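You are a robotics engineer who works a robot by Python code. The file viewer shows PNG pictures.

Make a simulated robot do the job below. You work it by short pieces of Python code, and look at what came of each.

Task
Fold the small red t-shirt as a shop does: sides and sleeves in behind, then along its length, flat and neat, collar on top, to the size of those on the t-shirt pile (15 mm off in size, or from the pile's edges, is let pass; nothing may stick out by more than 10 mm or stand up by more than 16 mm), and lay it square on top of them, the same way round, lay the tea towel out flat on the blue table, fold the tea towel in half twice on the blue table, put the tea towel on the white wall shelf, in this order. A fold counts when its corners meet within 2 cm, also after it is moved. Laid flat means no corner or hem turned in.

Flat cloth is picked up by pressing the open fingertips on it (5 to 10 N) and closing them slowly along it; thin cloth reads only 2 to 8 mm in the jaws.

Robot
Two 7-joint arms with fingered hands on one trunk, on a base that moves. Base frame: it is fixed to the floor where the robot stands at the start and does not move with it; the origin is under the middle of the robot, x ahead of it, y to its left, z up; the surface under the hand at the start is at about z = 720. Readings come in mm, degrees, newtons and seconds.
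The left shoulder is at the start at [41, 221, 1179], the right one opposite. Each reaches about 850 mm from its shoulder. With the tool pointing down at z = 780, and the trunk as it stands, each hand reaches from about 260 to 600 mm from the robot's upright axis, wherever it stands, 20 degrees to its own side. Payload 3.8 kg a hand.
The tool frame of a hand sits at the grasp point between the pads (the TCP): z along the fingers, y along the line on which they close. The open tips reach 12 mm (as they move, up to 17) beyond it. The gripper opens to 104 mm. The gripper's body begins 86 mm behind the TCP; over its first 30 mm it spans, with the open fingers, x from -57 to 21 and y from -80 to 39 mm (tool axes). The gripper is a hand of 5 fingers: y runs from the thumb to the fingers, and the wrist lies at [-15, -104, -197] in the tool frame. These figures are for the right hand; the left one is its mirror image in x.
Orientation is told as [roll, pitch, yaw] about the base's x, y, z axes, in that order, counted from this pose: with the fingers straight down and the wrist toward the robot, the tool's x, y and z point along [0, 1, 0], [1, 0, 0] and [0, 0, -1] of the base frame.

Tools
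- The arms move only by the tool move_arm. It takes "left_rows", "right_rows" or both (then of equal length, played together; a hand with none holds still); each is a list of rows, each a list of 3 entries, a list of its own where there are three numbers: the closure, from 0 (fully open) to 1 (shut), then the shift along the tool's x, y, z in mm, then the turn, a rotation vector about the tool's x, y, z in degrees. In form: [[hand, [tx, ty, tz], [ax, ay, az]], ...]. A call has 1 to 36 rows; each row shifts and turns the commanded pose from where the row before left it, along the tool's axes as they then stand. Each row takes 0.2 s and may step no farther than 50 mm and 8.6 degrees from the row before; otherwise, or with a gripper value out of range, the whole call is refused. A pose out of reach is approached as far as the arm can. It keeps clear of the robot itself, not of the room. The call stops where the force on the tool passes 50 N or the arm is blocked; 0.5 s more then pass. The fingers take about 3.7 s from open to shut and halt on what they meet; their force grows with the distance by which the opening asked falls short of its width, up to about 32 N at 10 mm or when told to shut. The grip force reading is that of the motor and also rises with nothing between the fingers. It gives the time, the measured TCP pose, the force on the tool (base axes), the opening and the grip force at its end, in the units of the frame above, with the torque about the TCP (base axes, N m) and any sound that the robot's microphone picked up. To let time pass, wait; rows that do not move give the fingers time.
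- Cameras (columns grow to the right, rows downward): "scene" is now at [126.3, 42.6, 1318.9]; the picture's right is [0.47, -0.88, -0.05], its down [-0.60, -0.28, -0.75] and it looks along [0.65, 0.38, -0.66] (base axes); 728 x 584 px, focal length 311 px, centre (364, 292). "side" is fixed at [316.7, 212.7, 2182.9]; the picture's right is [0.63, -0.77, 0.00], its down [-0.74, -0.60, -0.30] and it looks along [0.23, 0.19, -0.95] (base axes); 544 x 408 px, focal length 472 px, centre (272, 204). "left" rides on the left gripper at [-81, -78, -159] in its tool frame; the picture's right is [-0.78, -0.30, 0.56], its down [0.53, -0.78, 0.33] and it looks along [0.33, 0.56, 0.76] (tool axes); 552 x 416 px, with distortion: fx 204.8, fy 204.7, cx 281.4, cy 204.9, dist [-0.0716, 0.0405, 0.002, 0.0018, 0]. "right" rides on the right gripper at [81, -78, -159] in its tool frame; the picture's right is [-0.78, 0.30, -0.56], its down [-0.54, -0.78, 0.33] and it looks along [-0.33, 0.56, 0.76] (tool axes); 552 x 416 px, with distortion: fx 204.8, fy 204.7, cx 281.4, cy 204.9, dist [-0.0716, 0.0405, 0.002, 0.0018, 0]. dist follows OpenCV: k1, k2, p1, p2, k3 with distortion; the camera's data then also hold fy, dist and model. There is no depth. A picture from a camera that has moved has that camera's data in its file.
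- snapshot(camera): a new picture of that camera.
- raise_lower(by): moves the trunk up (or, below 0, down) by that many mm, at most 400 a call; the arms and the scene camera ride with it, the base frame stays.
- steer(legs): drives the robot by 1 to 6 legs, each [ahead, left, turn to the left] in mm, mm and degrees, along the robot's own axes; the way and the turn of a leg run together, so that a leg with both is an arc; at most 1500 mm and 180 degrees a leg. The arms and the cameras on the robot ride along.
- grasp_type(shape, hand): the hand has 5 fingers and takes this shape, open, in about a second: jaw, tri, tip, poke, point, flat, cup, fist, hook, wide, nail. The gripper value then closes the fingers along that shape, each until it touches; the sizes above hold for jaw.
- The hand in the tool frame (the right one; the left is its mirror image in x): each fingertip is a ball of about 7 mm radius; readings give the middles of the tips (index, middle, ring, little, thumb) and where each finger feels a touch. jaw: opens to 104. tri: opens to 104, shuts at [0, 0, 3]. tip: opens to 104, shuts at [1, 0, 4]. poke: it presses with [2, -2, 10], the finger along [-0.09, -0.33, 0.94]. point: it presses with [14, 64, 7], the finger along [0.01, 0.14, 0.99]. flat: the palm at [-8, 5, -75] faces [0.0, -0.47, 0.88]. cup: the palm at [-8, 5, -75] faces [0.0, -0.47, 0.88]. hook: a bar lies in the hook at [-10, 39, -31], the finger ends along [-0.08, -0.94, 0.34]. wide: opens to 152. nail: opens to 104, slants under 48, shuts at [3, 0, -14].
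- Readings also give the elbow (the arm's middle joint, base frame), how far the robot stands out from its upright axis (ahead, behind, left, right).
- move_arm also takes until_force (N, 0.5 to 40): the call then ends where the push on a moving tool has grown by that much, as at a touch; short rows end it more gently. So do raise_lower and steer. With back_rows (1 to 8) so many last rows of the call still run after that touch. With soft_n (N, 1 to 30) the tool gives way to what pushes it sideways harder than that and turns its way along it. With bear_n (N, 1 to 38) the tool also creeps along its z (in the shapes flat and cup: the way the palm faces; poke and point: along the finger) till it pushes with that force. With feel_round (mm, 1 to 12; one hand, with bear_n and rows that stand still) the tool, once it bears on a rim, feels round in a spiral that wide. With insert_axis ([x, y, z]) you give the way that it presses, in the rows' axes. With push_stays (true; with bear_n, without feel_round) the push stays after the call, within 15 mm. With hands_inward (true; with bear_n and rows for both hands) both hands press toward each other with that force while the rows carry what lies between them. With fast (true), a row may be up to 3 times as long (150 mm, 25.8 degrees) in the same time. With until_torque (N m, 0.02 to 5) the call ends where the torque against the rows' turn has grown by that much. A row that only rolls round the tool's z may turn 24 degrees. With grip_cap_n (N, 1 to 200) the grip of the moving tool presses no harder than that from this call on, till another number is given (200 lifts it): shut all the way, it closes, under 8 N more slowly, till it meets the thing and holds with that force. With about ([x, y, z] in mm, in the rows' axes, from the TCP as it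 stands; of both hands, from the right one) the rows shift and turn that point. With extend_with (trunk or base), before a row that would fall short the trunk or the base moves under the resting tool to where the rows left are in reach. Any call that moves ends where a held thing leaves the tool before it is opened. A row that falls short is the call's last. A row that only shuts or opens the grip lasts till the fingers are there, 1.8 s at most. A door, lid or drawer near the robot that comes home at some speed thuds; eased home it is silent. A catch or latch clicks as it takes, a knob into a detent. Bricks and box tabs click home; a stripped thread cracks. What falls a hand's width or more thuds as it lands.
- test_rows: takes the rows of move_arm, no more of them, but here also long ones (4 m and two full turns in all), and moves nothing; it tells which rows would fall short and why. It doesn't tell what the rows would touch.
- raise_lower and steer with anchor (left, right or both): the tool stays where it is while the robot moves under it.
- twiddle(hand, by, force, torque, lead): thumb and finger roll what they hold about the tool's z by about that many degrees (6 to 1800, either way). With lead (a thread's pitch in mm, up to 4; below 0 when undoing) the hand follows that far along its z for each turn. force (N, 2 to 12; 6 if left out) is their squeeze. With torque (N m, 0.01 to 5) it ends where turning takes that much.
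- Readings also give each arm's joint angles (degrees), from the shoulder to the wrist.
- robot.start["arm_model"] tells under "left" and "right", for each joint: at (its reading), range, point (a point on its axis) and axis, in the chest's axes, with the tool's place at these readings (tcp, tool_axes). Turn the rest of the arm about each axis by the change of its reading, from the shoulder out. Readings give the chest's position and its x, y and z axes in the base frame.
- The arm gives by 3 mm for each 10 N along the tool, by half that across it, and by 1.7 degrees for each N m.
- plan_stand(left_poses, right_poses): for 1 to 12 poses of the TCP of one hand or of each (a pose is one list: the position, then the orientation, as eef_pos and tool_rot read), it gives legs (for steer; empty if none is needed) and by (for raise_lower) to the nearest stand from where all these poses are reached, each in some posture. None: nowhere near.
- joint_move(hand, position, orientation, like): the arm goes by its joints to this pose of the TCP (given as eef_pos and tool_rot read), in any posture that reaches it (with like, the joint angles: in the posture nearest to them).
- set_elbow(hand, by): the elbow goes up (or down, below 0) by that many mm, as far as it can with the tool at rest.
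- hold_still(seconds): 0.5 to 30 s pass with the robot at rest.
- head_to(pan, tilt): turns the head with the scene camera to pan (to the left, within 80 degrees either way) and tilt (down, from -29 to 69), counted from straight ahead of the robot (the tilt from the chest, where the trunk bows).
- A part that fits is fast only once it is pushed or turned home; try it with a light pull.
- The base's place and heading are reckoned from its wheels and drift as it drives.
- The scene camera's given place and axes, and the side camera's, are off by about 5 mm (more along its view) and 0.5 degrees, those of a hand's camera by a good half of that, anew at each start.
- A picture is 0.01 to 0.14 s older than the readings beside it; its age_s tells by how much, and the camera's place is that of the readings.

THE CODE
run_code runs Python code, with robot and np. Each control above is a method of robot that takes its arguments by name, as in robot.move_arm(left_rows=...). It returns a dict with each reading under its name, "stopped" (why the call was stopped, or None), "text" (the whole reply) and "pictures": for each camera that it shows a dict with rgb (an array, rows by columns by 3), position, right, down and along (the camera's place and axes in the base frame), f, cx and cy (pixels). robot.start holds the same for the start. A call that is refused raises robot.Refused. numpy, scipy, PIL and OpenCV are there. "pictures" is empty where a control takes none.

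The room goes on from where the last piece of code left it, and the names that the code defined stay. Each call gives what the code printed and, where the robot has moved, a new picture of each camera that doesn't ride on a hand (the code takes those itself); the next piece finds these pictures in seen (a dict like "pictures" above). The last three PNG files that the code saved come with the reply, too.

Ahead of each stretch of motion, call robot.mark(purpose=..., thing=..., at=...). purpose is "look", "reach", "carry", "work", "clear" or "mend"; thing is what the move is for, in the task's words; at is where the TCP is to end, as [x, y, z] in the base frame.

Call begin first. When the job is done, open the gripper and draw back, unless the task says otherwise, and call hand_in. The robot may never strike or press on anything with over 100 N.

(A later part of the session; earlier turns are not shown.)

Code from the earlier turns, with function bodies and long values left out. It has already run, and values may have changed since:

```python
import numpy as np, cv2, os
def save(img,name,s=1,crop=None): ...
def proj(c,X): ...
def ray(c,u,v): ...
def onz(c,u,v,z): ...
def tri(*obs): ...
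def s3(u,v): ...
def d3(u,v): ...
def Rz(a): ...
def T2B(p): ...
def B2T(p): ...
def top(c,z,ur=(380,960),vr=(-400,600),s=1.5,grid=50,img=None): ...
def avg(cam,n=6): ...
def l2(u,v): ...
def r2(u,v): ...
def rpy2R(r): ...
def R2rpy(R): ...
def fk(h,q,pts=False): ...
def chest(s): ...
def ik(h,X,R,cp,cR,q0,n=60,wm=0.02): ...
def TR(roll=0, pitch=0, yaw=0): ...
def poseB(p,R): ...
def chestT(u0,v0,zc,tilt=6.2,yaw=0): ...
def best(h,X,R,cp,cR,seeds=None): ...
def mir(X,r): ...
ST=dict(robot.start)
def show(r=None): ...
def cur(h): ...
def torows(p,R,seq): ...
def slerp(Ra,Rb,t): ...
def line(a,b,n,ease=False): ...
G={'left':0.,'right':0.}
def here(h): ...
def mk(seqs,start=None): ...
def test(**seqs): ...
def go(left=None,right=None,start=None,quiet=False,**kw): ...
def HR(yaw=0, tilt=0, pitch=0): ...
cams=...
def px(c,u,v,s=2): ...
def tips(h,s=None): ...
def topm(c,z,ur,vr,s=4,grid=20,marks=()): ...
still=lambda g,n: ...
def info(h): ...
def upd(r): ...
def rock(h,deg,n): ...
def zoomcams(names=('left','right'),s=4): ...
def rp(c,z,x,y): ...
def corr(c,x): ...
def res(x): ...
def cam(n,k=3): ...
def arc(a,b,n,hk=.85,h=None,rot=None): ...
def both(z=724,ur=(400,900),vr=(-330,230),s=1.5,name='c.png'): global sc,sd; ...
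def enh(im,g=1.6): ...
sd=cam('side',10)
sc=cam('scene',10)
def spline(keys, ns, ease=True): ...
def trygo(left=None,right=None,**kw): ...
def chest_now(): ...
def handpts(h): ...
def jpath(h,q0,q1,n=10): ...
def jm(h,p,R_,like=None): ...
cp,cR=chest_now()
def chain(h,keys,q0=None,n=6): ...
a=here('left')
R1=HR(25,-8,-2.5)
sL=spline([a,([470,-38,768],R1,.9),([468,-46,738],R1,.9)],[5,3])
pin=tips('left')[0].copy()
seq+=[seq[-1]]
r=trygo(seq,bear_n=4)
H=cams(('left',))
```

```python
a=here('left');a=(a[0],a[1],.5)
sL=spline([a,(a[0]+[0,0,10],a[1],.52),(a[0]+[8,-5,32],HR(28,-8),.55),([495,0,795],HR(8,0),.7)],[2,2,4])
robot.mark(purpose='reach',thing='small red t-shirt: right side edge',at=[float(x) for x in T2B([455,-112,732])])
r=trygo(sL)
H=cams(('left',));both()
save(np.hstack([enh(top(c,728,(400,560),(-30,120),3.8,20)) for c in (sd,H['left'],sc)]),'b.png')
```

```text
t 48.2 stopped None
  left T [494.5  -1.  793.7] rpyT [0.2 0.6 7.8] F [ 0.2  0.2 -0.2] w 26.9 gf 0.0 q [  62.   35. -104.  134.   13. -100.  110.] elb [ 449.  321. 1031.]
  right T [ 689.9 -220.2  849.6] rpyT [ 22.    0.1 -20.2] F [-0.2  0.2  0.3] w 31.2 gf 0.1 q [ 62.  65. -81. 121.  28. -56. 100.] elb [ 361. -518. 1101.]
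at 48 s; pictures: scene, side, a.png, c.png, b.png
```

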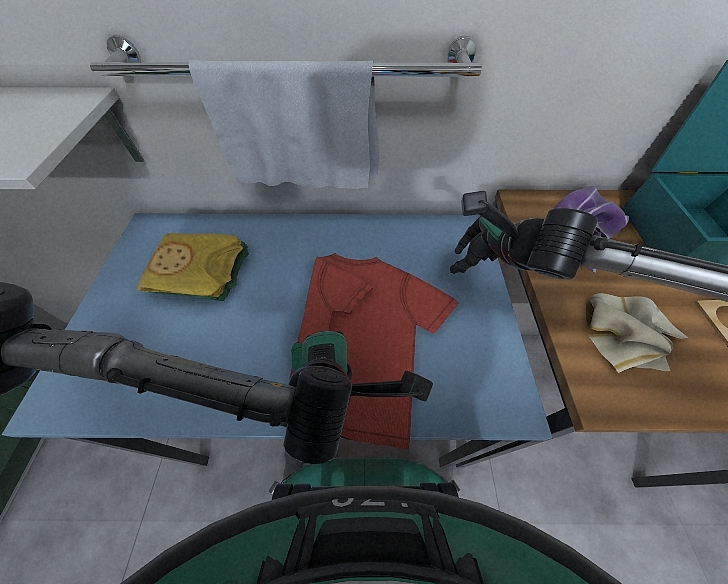

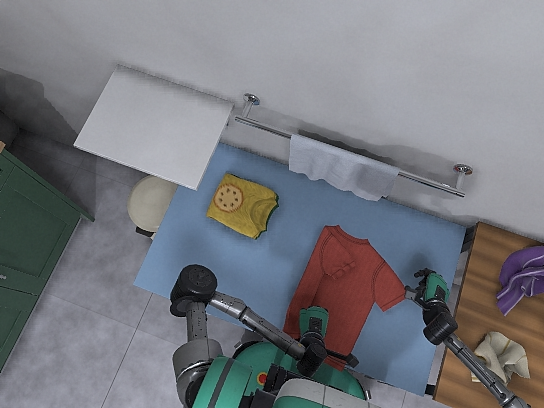

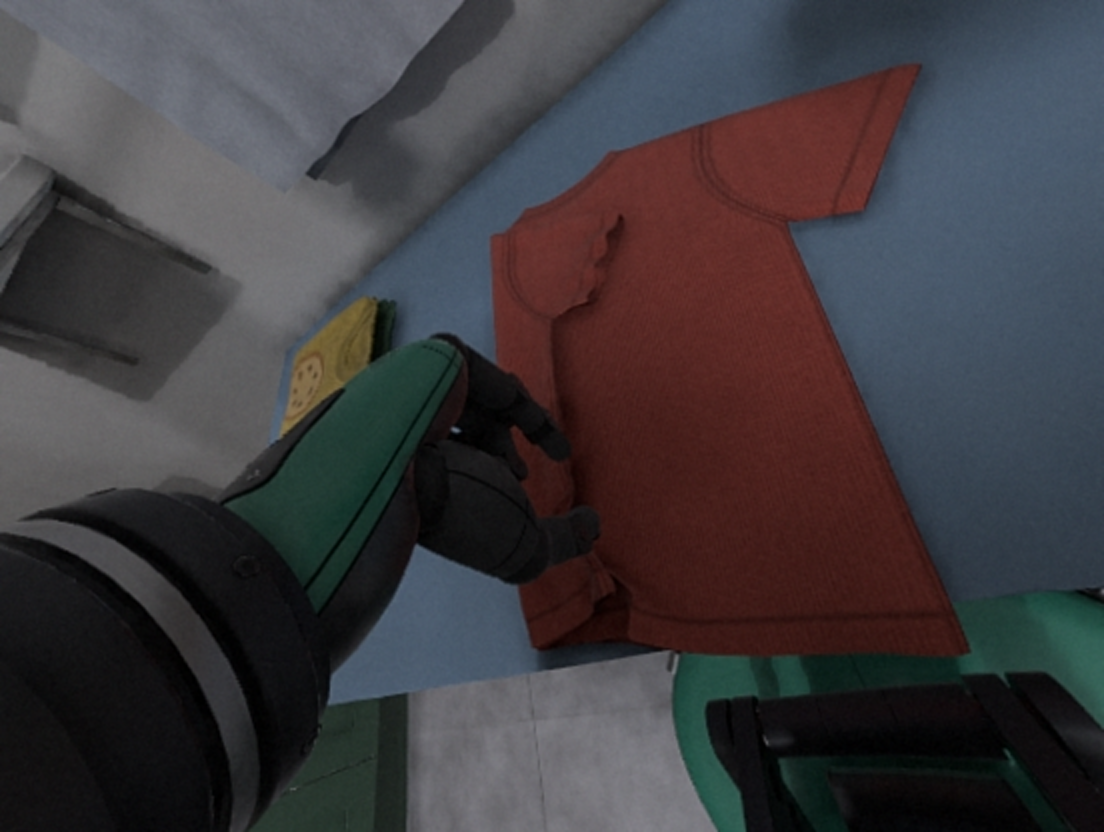

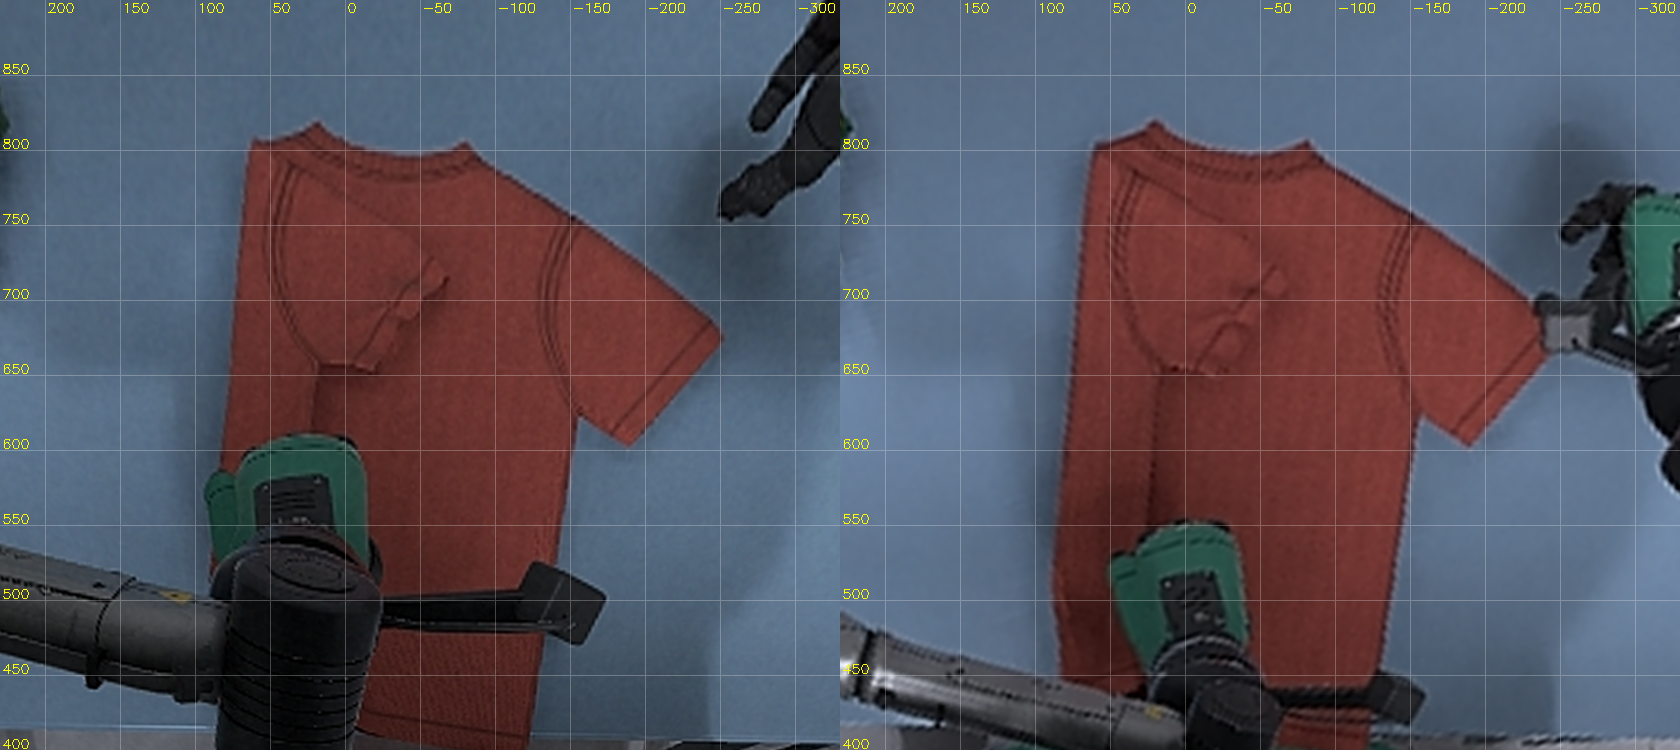

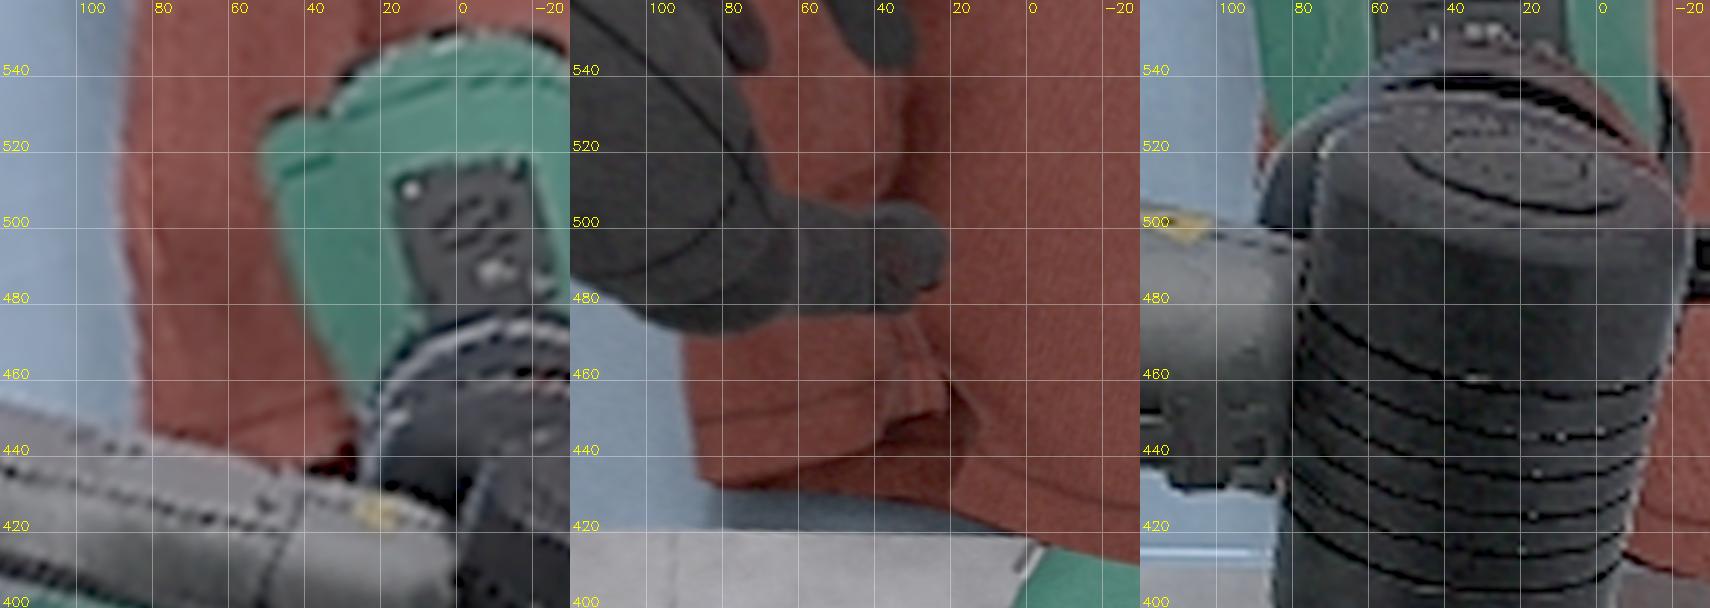

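```python
H['left']=avg('left',14)
save(enh(H['left']['rgb'],2.0),'a.png',11,(250,240,360,340))
H['right']=avg('right',6);save(enh(H['right']['rgb']),'b.png',2)
```

```text
at 48 s; pictures: a.png, b.png
```

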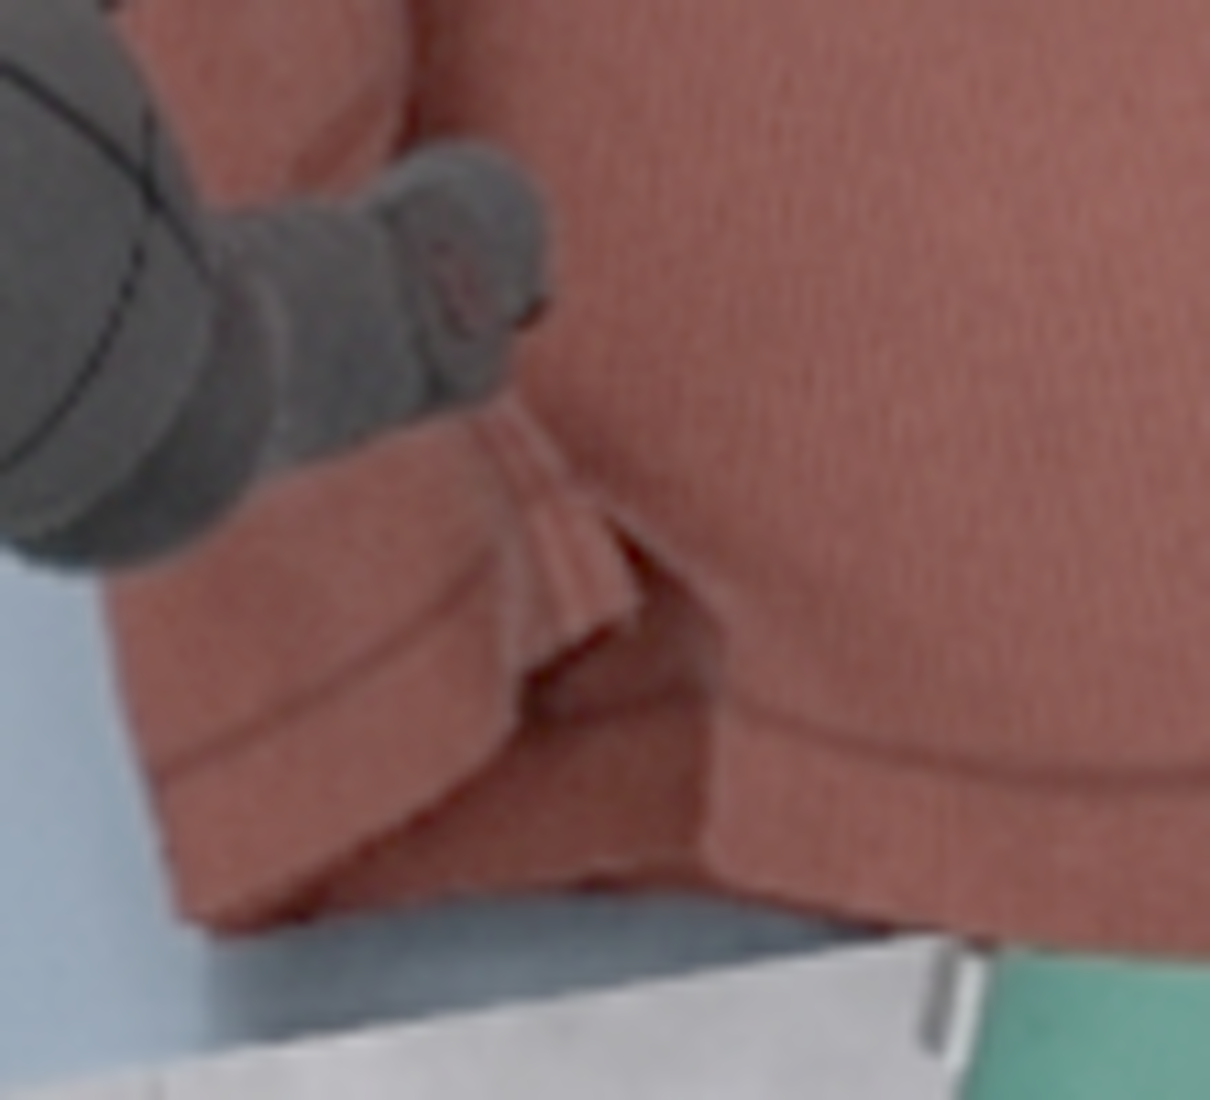

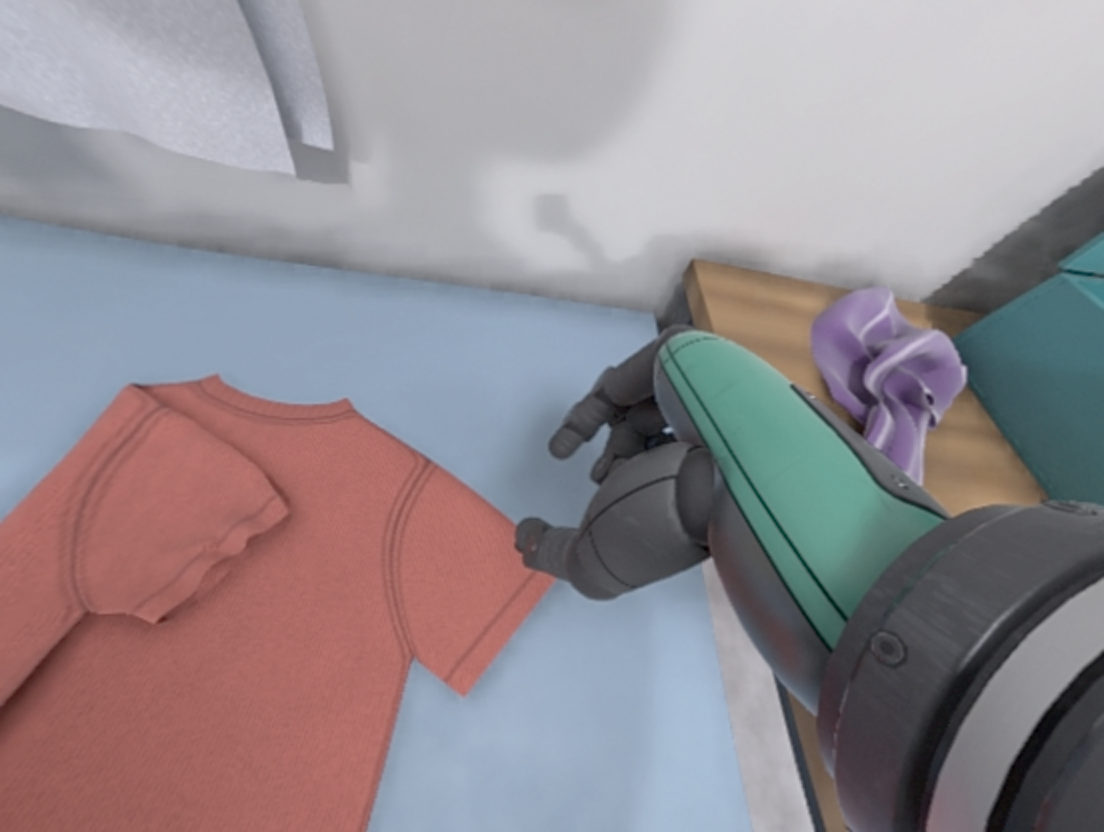

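```python
a=here('left');b=here('right')
for yl,tl in [(-15,38),(-20,38),(-20,33),(-25,33),(-20,28)]:
    pL=([461,-121,743],HR(yl,tl,-1.5),.75);pR=([645,-212,743],HR(-28,36,-2),.75)
    sL=spline([a,([475,-95,775],HR(yl+4,tl-8),.75),pL],[7,4]);sR=spline([b,([650,-213,775],HR(-27,34,-2),.75),pR],[7,4])
    t=robot.test_rows(**mk(dict(left=sL,right=sR)))['text'];print(yl,tl,t[:200])
    if t.startswith('every'): break
if t.startswith('every'):
    eL=([476,-18,742],HR(0,-45),1);eR=([675,5,742],HR(15,-42),1)
    print(robot.test_rows(**mk(dict(left=sL+arc(pL,eL,18,.8),right=sR+arc(pR,eR,18,.8))))['text'][:400])
```

```text
-15 38 every row is in reach
left fingertips at the last pose, as now bent (base frame): [[496.0, 42.0, 740.0], [474.0, 16.0, 787.0], [471.0, 23.0, 803.0], [469.0, 29.0, 815.0], [453.0, 38.0, 742.0]]
right f
every row is in reach
left fingertips at the last pose, as now bent (base frame): [[476.0, 145.0, 739.0], [438.0, 177.0, 770.0], [429.0, 192.0, 764.0], [424.0, 204.0, 759.0], [435.0, 131.0, 740.0]]
right fingertips at the last pose, as now bent (base frame): [[656.0, 238.0, 739.0], [617.0, 246.0, 782.0], [619.0, 239.0, 800.0], [620.0, 235.0, 812.0], [617.0, 213.0, 740.0]]
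at 48 s; pictures: scene, side
```

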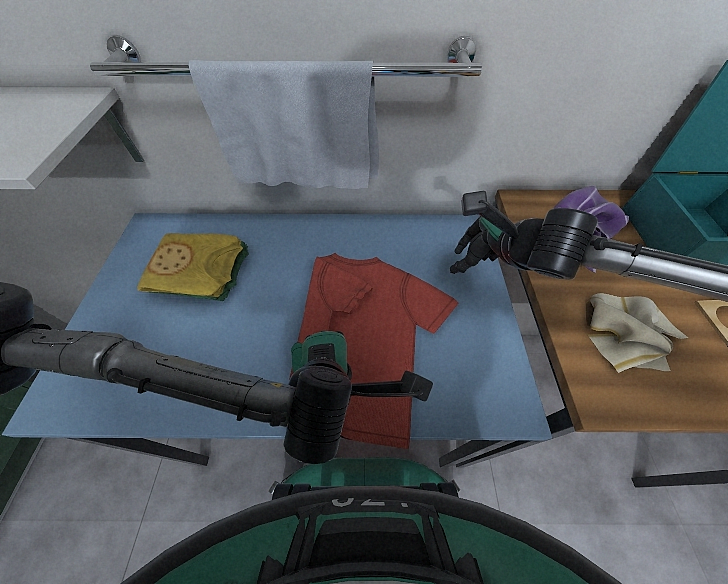

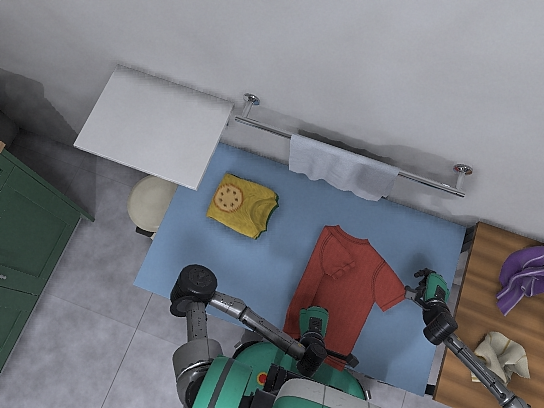

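```python
robot.mark(purpose='reach',thing='small red t-shirt: right sleeve and side edge',at=[float(x) for x in T2B([645,-212,732])])
r=go(sL,sR)
H=cams()
def near(h,z=722,half=70,s=5):
    p=cur(h)[0];u,v=int(p[0]/10)*10,int(p[1]/10)*10
    return enh(topm(H[h],z,(u-half,u+half),(v-half,v+half),s,20,marks=tips(h)[[0,4]]))
save(np.hstack([near('left'),near('right')]),'c.png')
```

```text
t 50.9 stopped None
  left T [ 461.5 -121.2  743.4] rpyT [ 37.9   1.4 -14.8] F [0.2 0.6 0. ] w 25.4 gf 0.2 q [  62.  -13. -118.   92.   25. -115.   87.] elb [ 463.   86. 1012.]
  right T [ 644.7 -212.   742.6] rpyT [ 36.1   1.8 -27.6] F [-0.3  0.3  0.1] w 27.7 gf 0.1 q [ 40.  64. -81. 115.  -7. -42. 134.] elb [ 327. -513. 1054.]
at 51 s; pictures: scene, side, a.png, b.png, c.png
```

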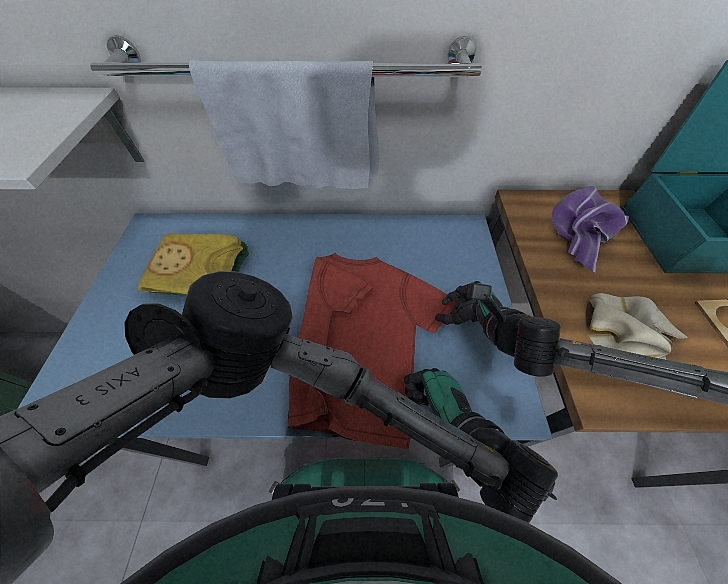

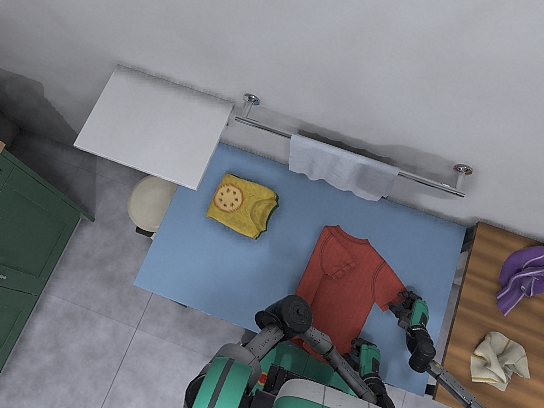

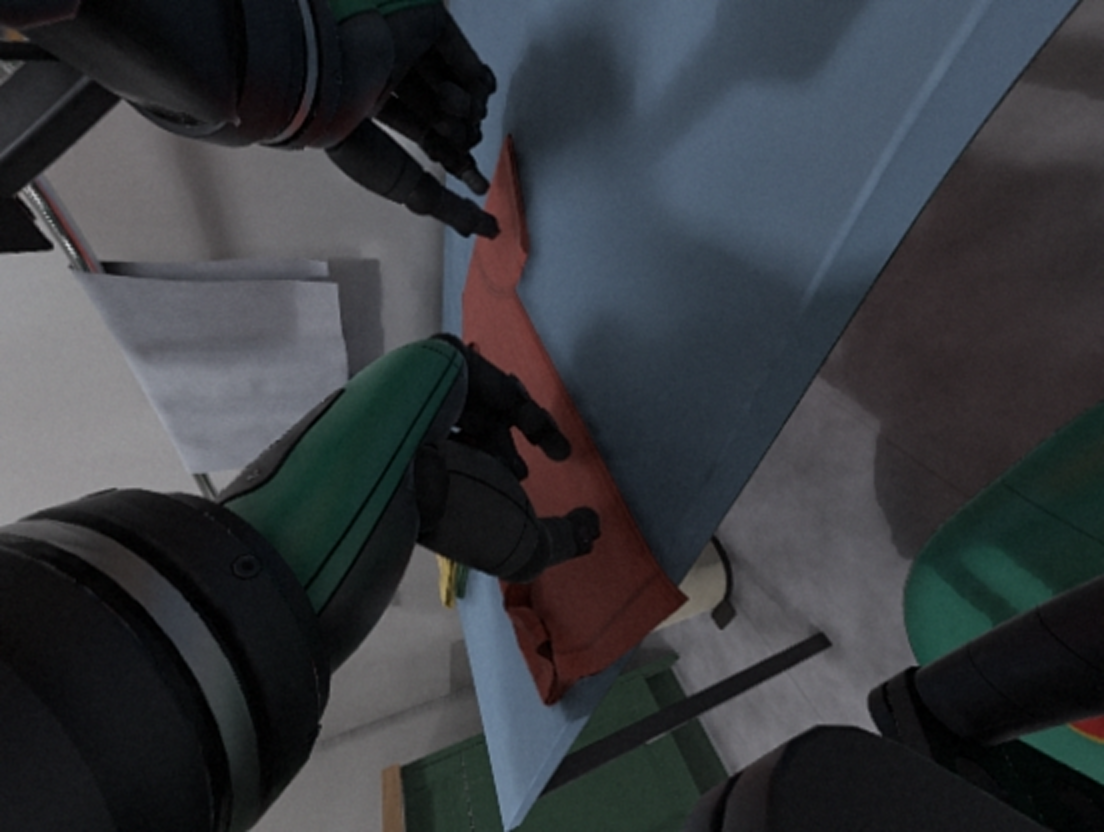

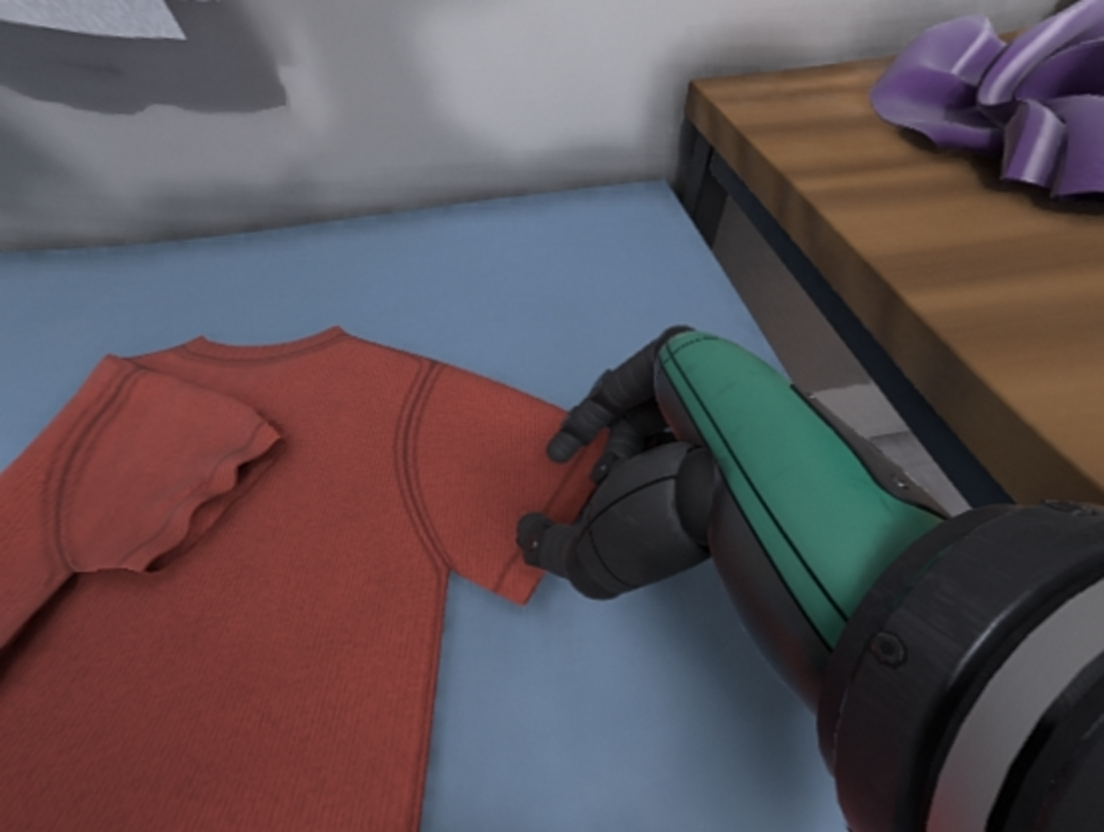

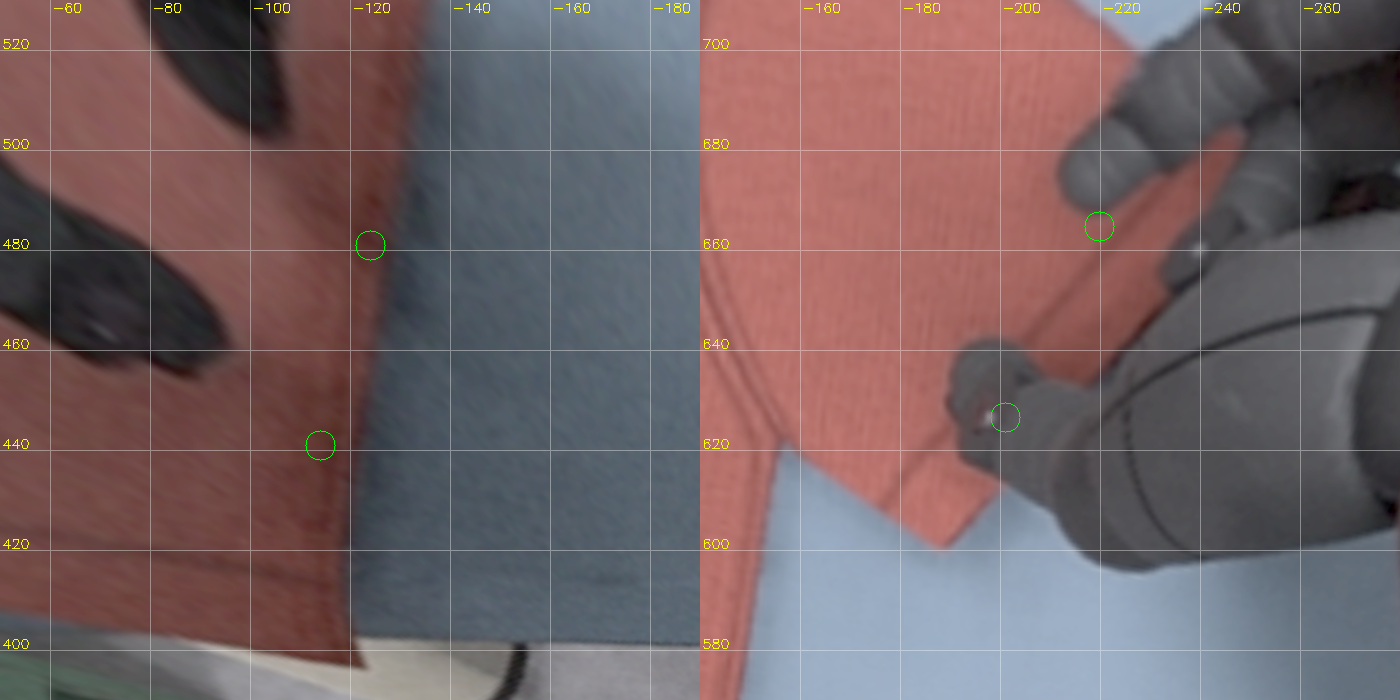

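```python
a=here('left');b=here('right')
pL=(a[0]+[1,4,-7],a[1],.75);pR=(b[0]+[-1,-2,-7],b[1],.75)
r=go(line(a,pL,2)+[pL]*5,line(b,pR,2)+[pR]*5,bear_n=6);info('left');info('right')
H=zoomcams()
```

```text
t 52.8 stopped None
  left T [ 463.7 -113.9  732.9] rpyT [ 37.7   1.  -14.8] F [ 1.1 -0.6  6.8] w 28.5 gf 11.5 q [  62.  -12. -119.   92.   24. -114.   88.] elb [ 463.   92. 1009.]
  right T [ 647.6 -208.   728.4] rpyT [ 36.1   1.4 -27.7] F [-0.1 -0.4  5.2] w 27.3 gf 0.0 q [ 39.  61. -80. 112.  -9. -41. 135.] elb [ 329. -506. 1043.]
  left Ftool [ 3.9  1.1 -5.6] Mtool [-0.141 -0.02  -0.045] tips [[-0.1, 18.8, 3.4], [0.0, -19.1, 3.1]] tipz [729.8 730.8] touch [[-3.3, 21.8, 12.2], None, None, None, None]
  right Ftool [ 2.7 -0.1 -4.4] Mtool [-0.165 -0.027 -0.021] tips [[0.1, 20.3, 4.0], [-0.4, -21.0, 2.7]] tipz [724.7 726.5] touch None
at 54 s; pictures: scene, side, a.png, b.png
```

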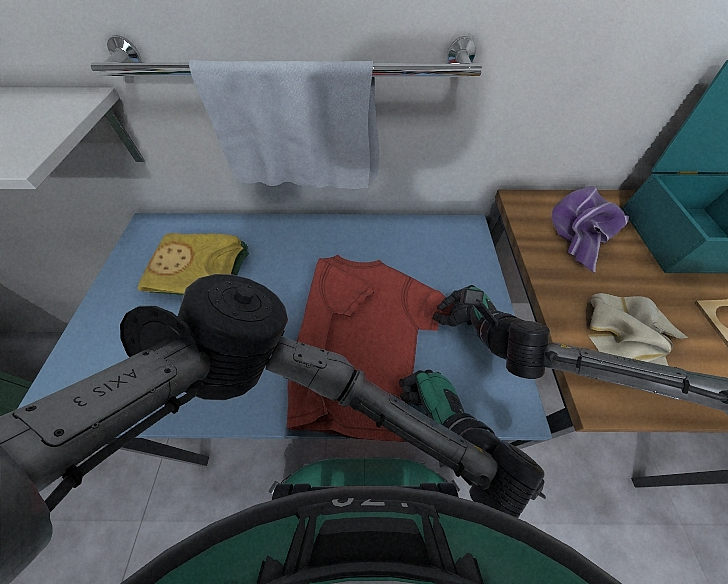

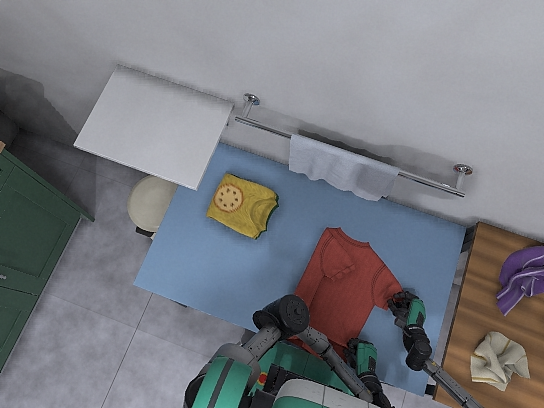

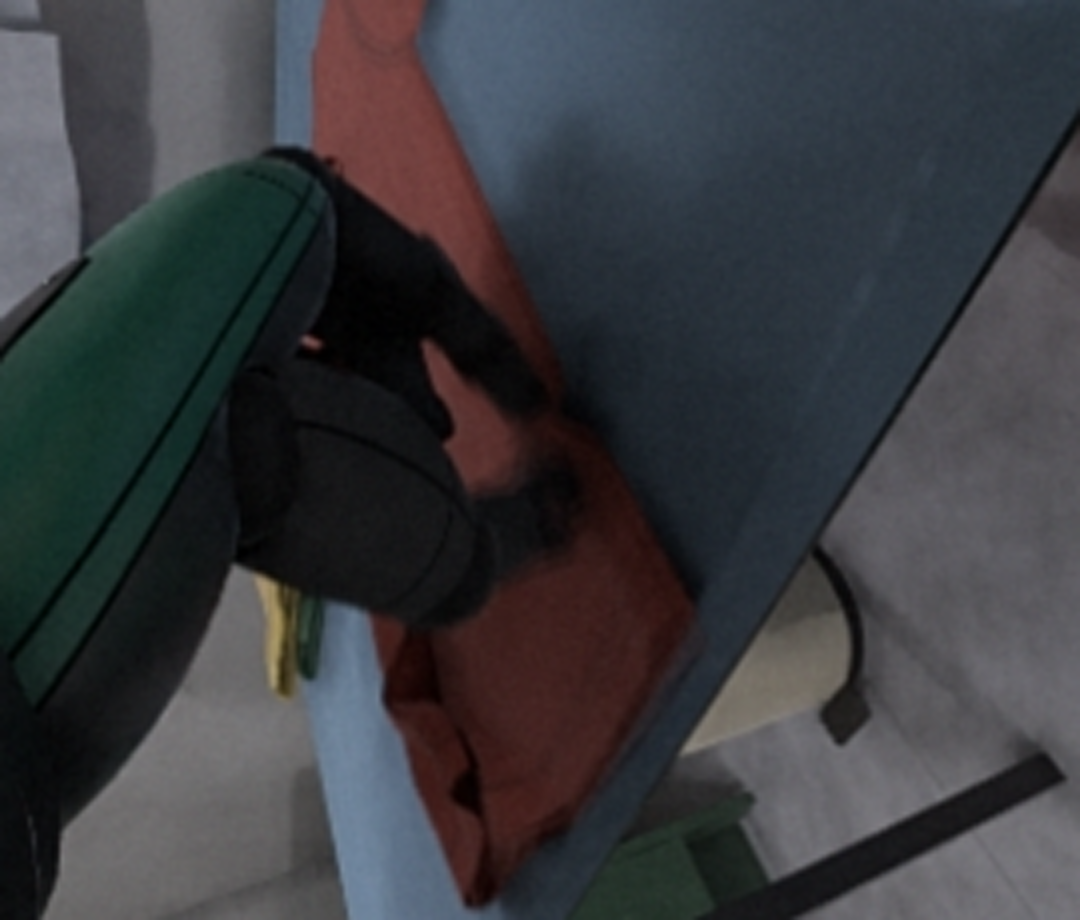

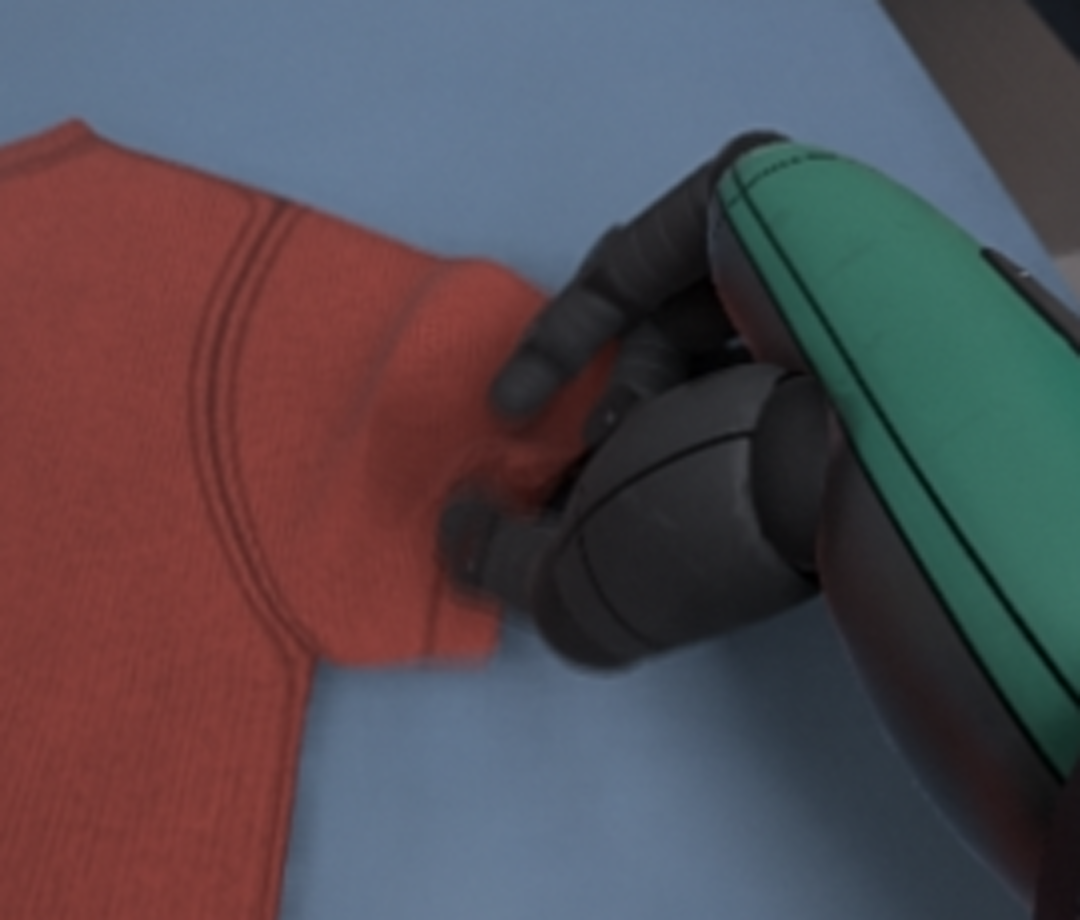

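```python
r=robot.snapshot(camera='left');print(r['text']);print(r.keys())
H=zoomcams();both()
```

```text
taken
dict_keys(['stopped', 'text', 'taken', 'pictures'])
at 54 s; pictures: a.png, b.png, c.png
```

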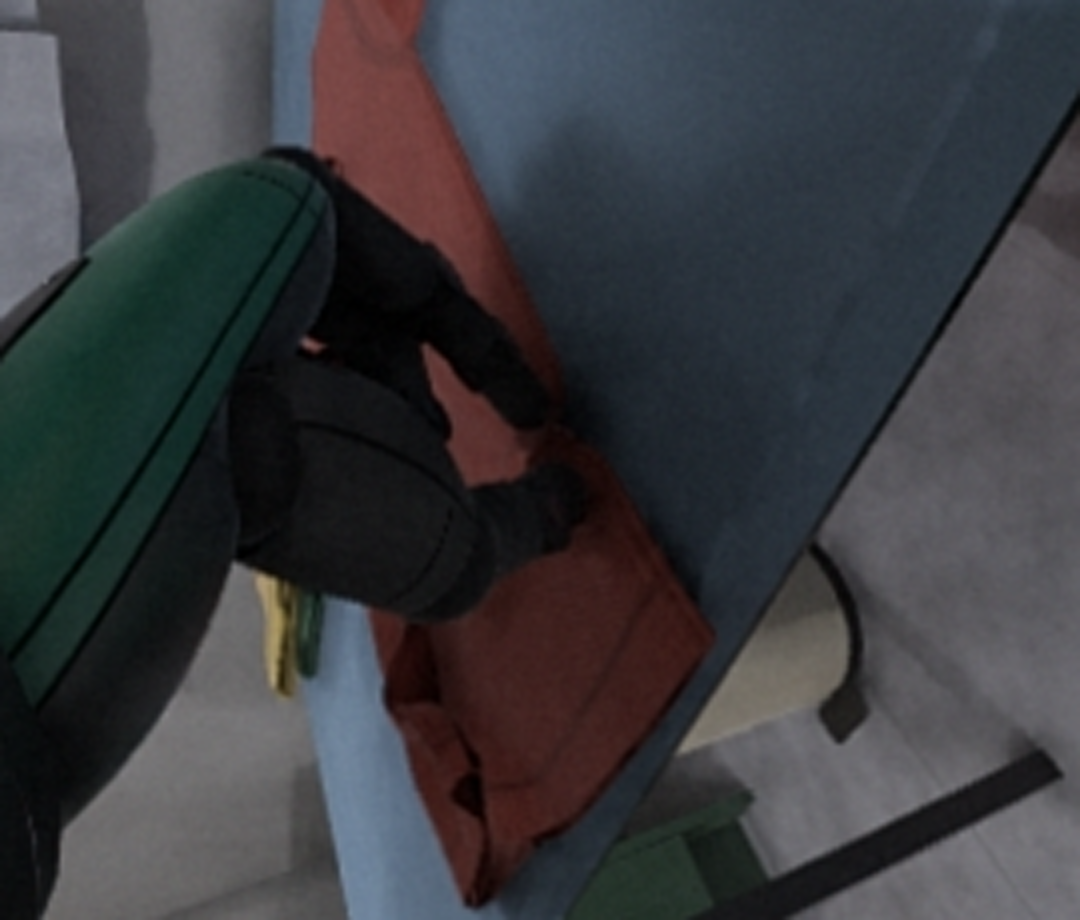

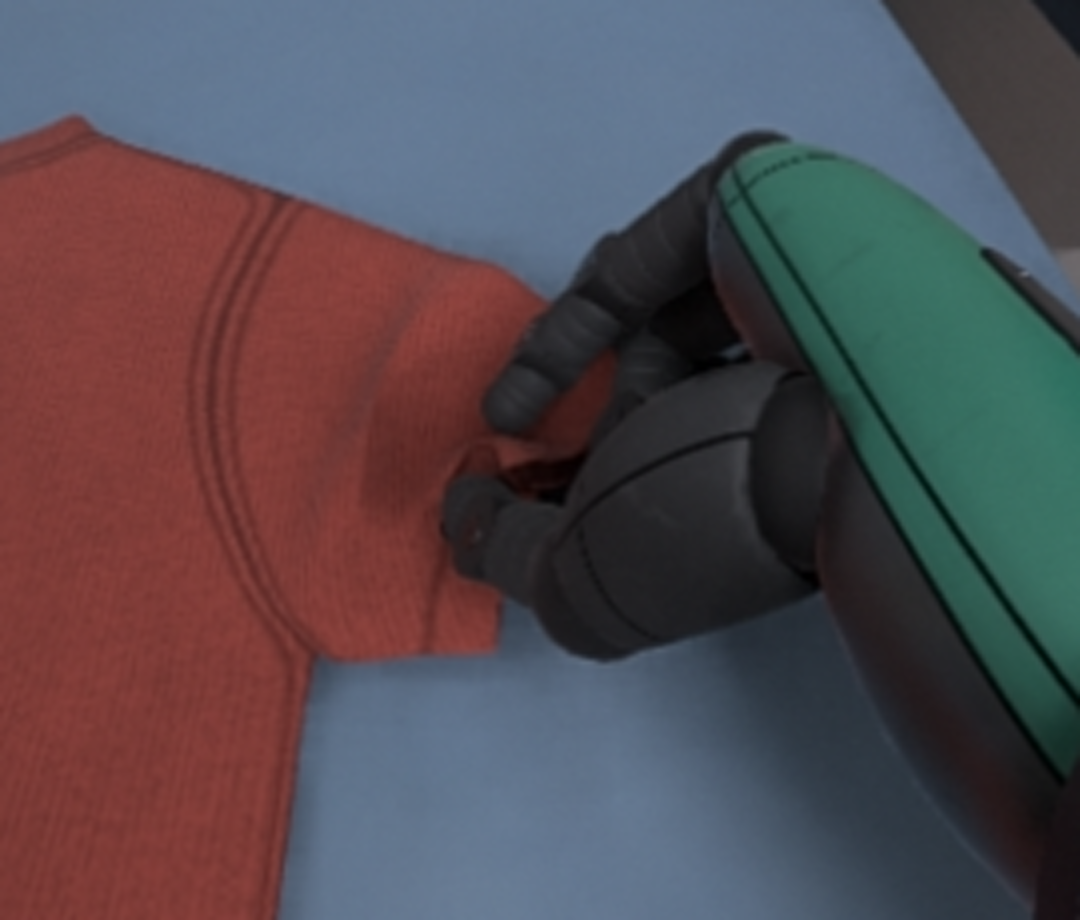

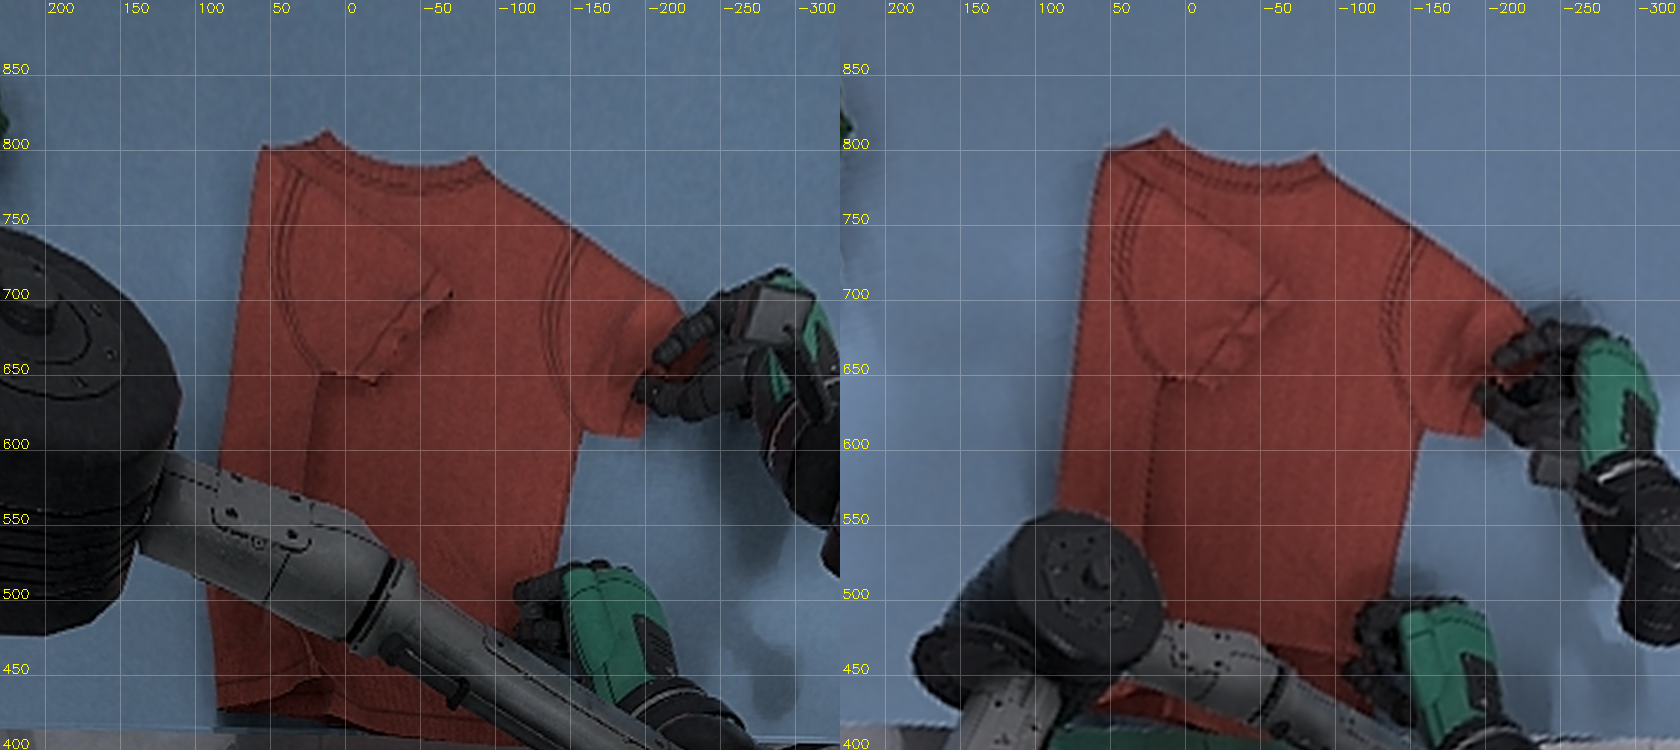

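```python
gs=[.8,.84,.88,.92,.96,1]
rl=[[float(g),[0,.8,0],[0,0,0]] for g in gs]+still(1,3)
rr=[[float(g),[0,0,0],[0,0,0]] for g in gs]+still(1,3)
r=upd(robot.move_arm(left_rows=rl,right_rows=rr,bear_n=6));G.update(left=1,right=1);show();info('left');info('right')
H=zoomcams();both()
```

```text
t 57.1 stopped None
  left T [ 467.2 -114.6  733. ] rpyT [ 37.8   1.1 -14.8] F [-1.8  1.8  8.6] w 5.5 gf 32.0 q [  62.  -12. -119.   91.   24. -114.   87.] elb [ 463.   92. 1009.]
  right T [ 647.8 -204.3  725.9] rpyT [ 36.2   1.7 -27.6] F [-0.3  0.3  7.2] w 6.2 gf 32.5 q [ 39.  61. -80. 111.  -9. -41. 135.] elb [ 331. -504. 1040.]
  left Ftool [ 6.3 -2.4 -6. ] Mtool [-0.079 -0.025 -0.01 ] tips [[-1.3, 8.1, 2.5], [-0.8, -6.0, 1.8]] tipz [730.1 731.2] touch [[-4.1, 7.3, 10.8], None, None, None, None]
  right Ftool [ 4.4 -0.6 -5.7] Mtool [-0.044  0.014  0.029] tips [[2.2, 7.3, 2.5], [0.6, -7.0, 1.6]] tipz [725.  725.2] touch [None, None, None, None, [-4.9, -8.8, 10.4]]
at 57 s; pictures: scene, side, a.png, b.png, c.png
```

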